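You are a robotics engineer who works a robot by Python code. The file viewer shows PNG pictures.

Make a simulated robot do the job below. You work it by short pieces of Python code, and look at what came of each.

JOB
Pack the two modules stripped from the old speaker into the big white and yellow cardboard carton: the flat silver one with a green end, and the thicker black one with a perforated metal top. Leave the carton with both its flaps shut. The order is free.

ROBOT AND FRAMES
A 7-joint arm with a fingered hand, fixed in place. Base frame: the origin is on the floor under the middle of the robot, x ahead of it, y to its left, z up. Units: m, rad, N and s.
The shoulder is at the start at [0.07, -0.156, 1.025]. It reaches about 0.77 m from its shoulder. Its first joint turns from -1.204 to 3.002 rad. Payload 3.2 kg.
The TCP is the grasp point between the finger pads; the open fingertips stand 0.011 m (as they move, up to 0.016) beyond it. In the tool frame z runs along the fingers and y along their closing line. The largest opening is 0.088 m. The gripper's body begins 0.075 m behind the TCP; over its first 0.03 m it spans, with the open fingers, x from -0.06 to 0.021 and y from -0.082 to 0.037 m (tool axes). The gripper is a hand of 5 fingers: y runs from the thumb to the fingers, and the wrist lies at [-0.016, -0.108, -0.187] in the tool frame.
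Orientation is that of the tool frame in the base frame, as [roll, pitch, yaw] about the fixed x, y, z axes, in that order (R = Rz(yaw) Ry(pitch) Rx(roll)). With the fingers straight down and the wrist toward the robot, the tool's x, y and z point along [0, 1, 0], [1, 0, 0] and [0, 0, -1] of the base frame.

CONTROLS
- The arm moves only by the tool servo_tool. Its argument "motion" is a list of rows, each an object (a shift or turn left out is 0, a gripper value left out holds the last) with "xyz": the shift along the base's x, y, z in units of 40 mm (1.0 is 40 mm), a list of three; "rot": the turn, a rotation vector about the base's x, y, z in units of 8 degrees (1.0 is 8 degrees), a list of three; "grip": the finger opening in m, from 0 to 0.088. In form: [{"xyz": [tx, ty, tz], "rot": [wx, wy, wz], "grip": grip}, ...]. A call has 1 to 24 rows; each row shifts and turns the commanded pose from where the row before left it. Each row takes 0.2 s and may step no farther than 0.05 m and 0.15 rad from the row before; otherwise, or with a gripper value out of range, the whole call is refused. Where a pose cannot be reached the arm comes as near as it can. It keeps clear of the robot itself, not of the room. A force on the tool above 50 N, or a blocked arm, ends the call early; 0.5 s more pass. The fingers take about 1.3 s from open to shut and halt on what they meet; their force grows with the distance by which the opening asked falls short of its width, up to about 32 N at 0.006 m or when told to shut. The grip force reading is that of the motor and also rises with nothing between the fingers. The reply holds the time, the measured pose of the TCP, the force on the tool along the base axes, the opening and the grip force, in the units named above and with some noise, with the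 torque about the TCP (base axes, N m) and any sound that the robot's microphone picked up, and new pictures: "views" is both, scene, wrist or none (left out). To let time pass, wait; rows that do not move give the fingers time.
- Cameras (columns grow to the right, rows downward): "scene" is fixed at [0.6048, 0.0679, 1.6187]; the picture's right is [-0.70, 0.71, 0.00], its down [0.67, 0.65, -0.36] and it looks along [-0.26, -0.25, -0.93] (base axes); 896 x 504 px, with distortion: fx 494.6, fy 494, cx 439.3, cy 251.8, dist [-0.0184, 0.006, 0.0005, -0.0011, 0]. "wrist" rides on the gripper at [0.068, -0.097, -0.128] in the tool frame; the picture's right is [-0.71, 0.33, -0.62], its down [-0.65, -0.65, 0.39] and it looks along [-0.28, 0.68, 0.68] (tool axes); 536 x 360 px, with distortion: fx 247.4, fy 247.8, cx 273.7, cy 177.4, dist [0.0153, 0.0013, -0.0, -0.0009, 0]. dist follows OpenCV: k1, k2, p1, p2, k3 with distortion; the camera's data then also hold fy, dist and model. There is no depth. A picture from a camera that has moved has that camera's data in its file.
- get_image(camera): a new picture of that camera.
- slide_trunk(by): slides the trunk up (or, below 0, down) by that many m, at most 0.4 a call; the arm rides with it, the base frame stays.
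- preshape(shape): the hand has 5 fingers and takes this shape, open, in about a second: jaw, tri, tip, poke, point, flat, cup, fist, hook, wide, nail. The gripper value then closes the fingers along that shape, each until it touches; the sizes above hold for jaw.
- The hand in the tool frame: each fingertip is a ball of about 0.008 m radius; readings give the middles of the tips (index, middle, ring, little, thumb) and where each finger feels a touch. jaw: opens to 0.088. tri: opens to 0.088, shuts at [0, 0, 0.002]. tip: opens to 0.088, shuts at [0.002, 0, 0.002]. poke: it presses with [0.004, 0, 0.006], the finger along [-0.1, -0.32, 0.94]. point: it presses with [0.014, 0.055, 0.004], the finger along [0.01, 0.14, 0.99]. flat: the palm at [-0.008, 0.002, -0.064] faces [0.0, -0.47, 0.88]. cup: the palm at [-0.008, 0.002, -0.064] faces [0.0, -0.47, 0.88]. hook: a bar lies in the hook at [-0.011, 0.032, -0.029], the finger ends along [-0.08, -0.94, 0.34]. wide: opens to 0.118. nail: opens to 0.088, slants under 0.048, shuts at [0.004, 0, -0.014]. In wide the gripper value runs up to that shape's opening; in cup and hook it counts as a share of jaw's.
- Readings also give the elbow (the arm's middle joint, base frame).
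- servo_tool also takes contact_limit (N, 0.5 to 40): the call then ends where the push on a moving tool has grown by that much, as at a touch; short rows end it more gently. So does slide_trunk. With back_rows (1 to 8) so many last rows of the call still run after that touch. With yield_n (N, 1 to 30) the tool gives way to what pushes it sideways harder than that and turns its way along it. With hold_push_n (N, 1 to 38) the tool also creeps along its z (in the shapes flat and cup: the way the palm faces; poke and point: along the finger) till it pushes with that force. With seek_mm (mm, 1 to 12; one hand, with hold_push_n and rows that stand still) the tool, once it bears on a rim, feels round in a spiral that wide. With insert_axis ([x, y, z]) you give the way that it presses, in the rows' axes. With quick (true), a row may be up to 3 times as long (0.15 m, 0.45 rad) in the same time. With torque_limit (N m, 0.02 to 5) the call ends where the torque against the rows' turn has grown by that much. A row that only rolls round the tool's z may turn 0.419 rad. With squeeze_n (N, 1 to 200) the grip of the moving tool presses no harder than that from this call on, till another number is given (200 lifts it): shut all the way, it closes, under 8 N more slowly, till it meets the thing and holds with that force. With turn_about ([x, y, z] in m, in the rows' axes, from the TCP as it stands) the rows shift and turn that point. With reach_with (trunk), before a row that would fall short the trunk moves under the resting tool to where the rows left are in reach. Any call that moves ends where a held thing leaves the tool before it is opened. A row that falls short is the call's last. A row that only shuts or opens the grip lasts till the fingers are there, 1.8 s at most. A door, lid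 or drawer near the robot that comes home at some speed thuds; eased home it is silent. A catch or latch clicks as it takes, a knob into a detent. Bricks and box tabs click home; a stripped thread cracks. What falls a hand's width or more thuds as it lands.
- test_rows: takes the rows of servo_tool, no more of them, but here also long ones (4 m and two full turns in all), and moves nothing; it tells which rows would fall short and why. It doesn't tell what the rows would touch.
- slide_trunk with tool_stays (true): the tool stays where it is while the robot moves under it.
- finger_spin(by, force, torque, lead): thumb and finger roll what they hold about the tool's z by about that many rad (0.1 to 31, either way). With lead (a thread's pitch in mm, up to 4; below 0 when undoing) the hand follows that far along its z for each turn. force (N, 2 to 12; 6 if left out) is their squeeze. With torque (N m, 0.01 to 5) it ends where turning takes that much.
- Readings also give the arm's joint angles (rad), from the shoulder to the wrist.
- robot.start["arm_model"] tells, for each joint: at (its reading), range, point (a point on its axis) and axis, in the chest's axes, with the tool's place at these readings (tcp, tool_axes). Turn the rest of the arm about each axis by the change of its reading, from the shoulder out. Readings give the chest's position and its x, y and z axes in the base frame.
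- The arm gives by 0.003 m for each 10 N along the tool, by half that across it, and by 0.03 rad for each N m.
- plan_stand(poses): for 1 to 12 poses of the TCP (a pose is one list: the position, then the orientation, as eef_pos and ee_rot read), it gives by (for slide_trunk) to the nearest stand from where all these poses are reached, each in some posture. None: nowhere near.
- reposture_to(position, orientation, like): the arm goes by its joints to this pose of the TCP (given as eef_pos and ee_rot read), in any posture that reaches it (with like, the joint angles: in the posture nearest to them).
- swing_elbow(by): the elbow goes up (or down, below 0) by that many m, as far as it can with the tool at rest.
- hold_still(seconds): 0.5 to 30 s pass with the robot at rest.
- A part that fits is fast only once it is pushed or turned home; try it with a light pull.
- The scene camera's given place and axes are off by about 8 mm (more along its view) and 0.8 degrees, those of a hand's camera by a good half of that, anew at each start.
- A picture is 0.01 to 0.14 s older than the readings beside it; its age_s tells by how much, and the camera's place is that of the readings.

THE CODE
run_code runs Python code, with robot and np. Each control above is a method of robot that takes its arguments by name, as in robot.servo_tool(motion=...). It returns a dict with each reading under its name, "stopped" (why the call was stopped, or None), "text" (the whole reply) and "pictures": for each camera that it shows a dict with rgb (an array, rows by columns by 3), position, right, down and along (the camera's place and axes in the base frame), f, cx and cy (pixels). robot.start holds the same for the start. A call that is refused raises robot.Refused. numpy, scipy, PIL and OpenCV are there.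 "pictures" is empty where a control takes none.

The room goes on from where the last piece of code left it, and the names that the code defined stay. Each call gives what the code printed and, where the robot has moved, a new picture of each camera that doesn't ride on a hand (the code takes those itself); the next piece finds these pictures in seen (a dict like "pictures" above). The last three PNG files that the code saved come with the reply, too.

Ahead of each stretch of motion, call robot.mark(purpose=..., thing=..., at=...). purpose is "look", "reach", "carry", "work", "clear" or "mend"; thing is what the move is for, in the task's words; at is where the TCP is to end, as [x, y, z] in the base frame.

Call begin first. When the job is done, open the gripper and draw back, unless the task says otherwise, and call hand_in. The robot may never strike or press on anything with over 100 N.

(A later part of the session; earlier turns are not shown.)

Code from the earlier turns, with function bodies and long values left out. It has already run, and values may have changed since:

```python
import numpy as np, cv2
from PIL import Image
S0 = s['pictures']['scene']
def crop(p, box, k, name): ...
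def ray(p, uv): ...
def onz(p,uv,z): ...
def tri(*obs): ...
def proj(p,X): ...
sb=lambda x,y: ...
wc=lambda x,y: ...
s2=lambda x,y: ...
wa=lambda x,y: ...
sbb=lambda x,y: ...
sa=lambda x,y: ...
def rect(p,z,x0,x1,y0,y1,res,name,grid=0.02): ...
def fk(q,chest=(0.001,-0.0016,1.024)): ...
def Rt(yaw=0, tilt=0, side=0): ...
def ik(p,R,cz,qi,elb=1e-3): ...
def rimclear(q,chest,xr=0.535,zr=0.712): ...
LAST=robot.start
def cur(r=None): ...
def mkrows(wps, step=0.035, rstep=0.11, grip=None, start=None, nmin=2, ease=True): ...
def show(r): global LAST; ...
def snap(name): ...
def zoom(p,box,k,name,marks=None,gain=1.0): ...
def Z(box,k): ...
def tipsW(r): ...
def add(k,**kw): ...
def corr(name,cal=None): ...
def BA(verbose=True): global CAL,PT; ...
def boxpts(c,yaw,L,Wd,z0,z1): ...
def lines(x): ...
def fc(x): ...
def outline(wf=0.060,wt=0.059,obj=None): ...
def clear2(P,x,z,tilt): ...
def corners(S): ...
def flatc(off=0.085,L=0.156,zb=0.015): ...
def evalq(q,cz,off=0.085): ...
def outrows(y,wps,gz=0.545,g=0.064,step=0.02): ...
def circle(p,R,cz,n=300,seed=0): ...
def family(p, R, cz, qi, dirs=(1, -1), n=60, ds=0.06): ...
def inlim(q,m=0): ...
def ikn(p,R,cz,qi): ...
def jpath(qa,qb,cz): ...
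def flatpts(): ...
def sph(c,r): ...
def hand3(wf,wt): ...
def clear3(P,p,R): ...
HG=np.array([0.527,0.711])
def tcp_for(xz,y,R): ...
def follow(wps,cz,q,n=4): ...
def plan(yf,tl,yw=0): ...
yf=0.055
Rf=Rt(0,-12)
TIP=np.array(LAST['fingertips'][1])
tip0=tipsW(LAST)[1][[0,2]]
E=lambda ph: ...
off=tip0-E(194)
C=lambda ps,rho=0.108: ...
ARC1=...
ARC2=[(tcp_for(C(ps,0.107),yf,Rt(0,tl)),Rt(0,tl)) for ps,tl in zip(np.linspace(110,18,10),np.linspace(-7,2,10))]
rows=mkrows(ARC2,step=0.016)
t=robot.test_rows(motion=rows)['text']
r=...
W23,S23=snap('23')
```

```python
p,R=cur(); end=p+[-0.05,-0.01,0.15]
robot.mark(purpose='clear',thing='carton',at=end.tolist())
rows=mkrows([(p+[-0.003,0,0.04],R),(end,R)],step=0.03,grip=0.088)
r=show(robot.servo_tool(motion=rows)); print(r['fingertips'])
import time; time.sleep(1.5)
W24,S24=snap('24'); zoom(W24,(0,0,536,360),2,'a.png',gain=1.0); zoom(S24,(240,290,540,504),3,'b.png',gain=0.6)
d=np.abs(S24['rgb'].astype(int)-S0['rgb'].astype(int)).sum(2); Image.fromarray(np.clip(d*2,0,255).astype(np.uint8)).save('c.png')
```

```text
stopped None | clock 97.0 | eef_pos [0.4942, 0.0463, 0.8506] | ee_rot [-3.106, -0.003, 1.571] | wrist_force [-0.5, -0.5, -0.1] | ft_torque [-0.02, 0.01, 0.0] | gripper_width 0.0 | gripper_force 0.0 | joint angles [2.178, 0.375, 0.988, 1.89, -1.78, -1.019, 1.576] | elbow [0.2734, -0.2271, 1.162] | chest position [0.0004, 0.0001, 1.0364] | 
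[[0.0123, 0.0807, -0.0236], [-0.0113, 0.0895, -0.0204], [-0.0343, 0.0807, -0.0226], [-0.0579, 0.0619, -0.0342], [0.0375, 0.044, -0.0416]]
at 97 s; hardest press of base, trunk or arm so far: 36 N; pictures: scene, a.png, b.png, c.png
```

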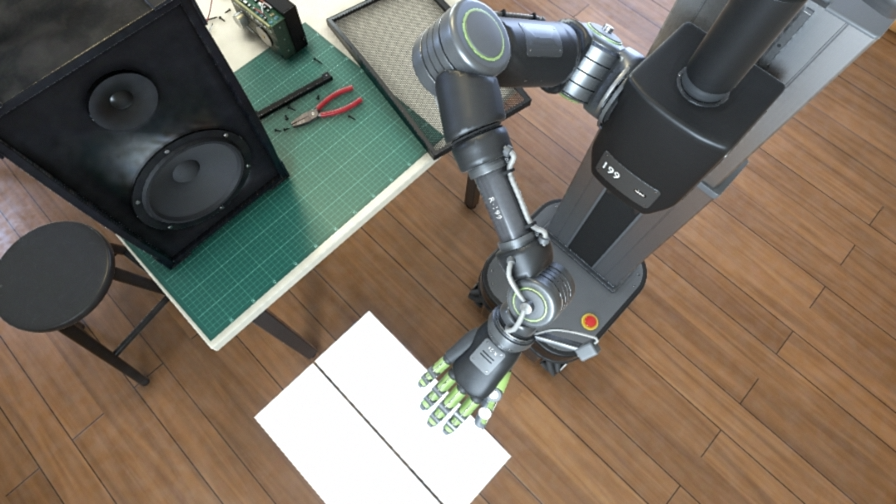

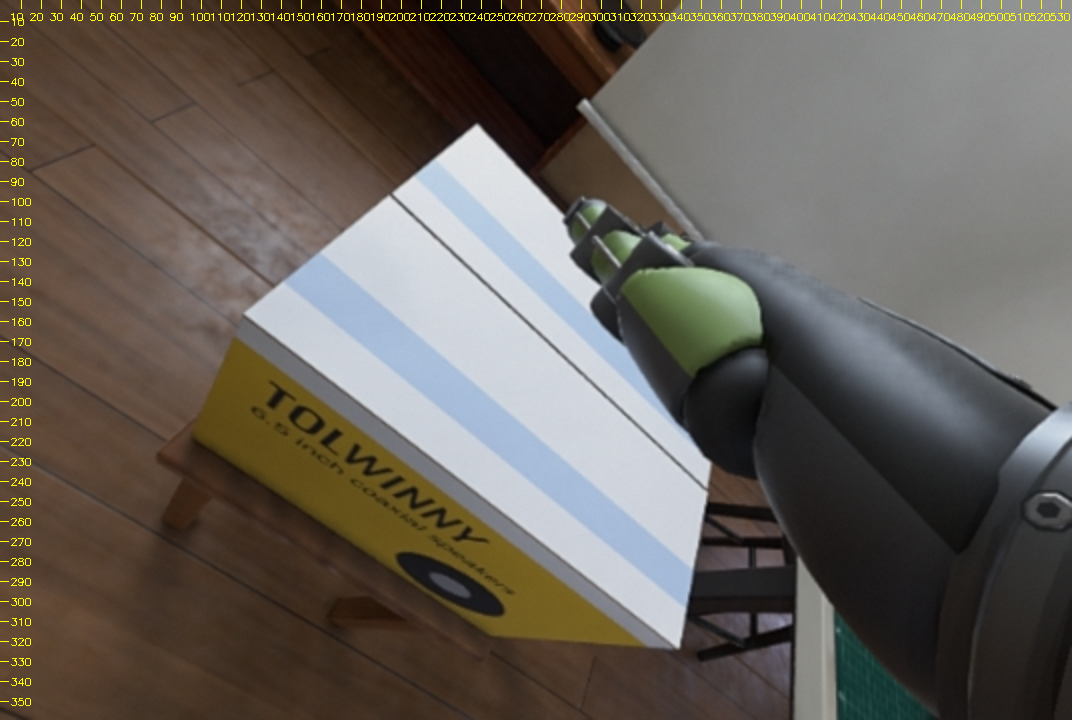

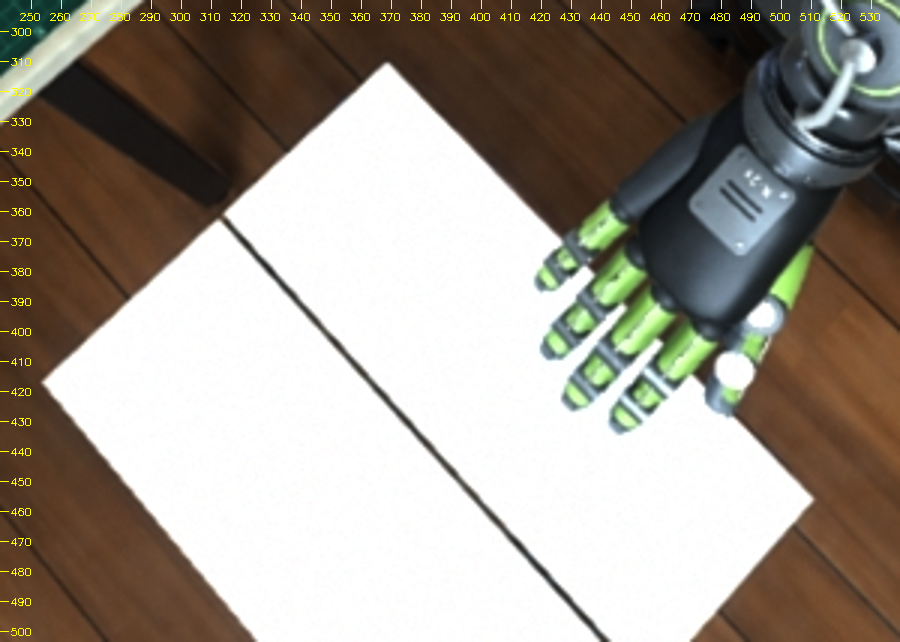

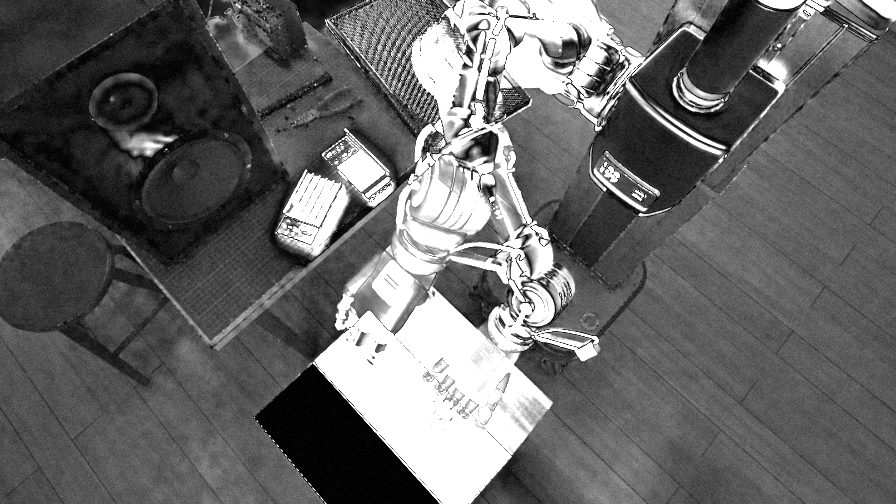

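Request:
hand_in()

```text
Handed in.
```

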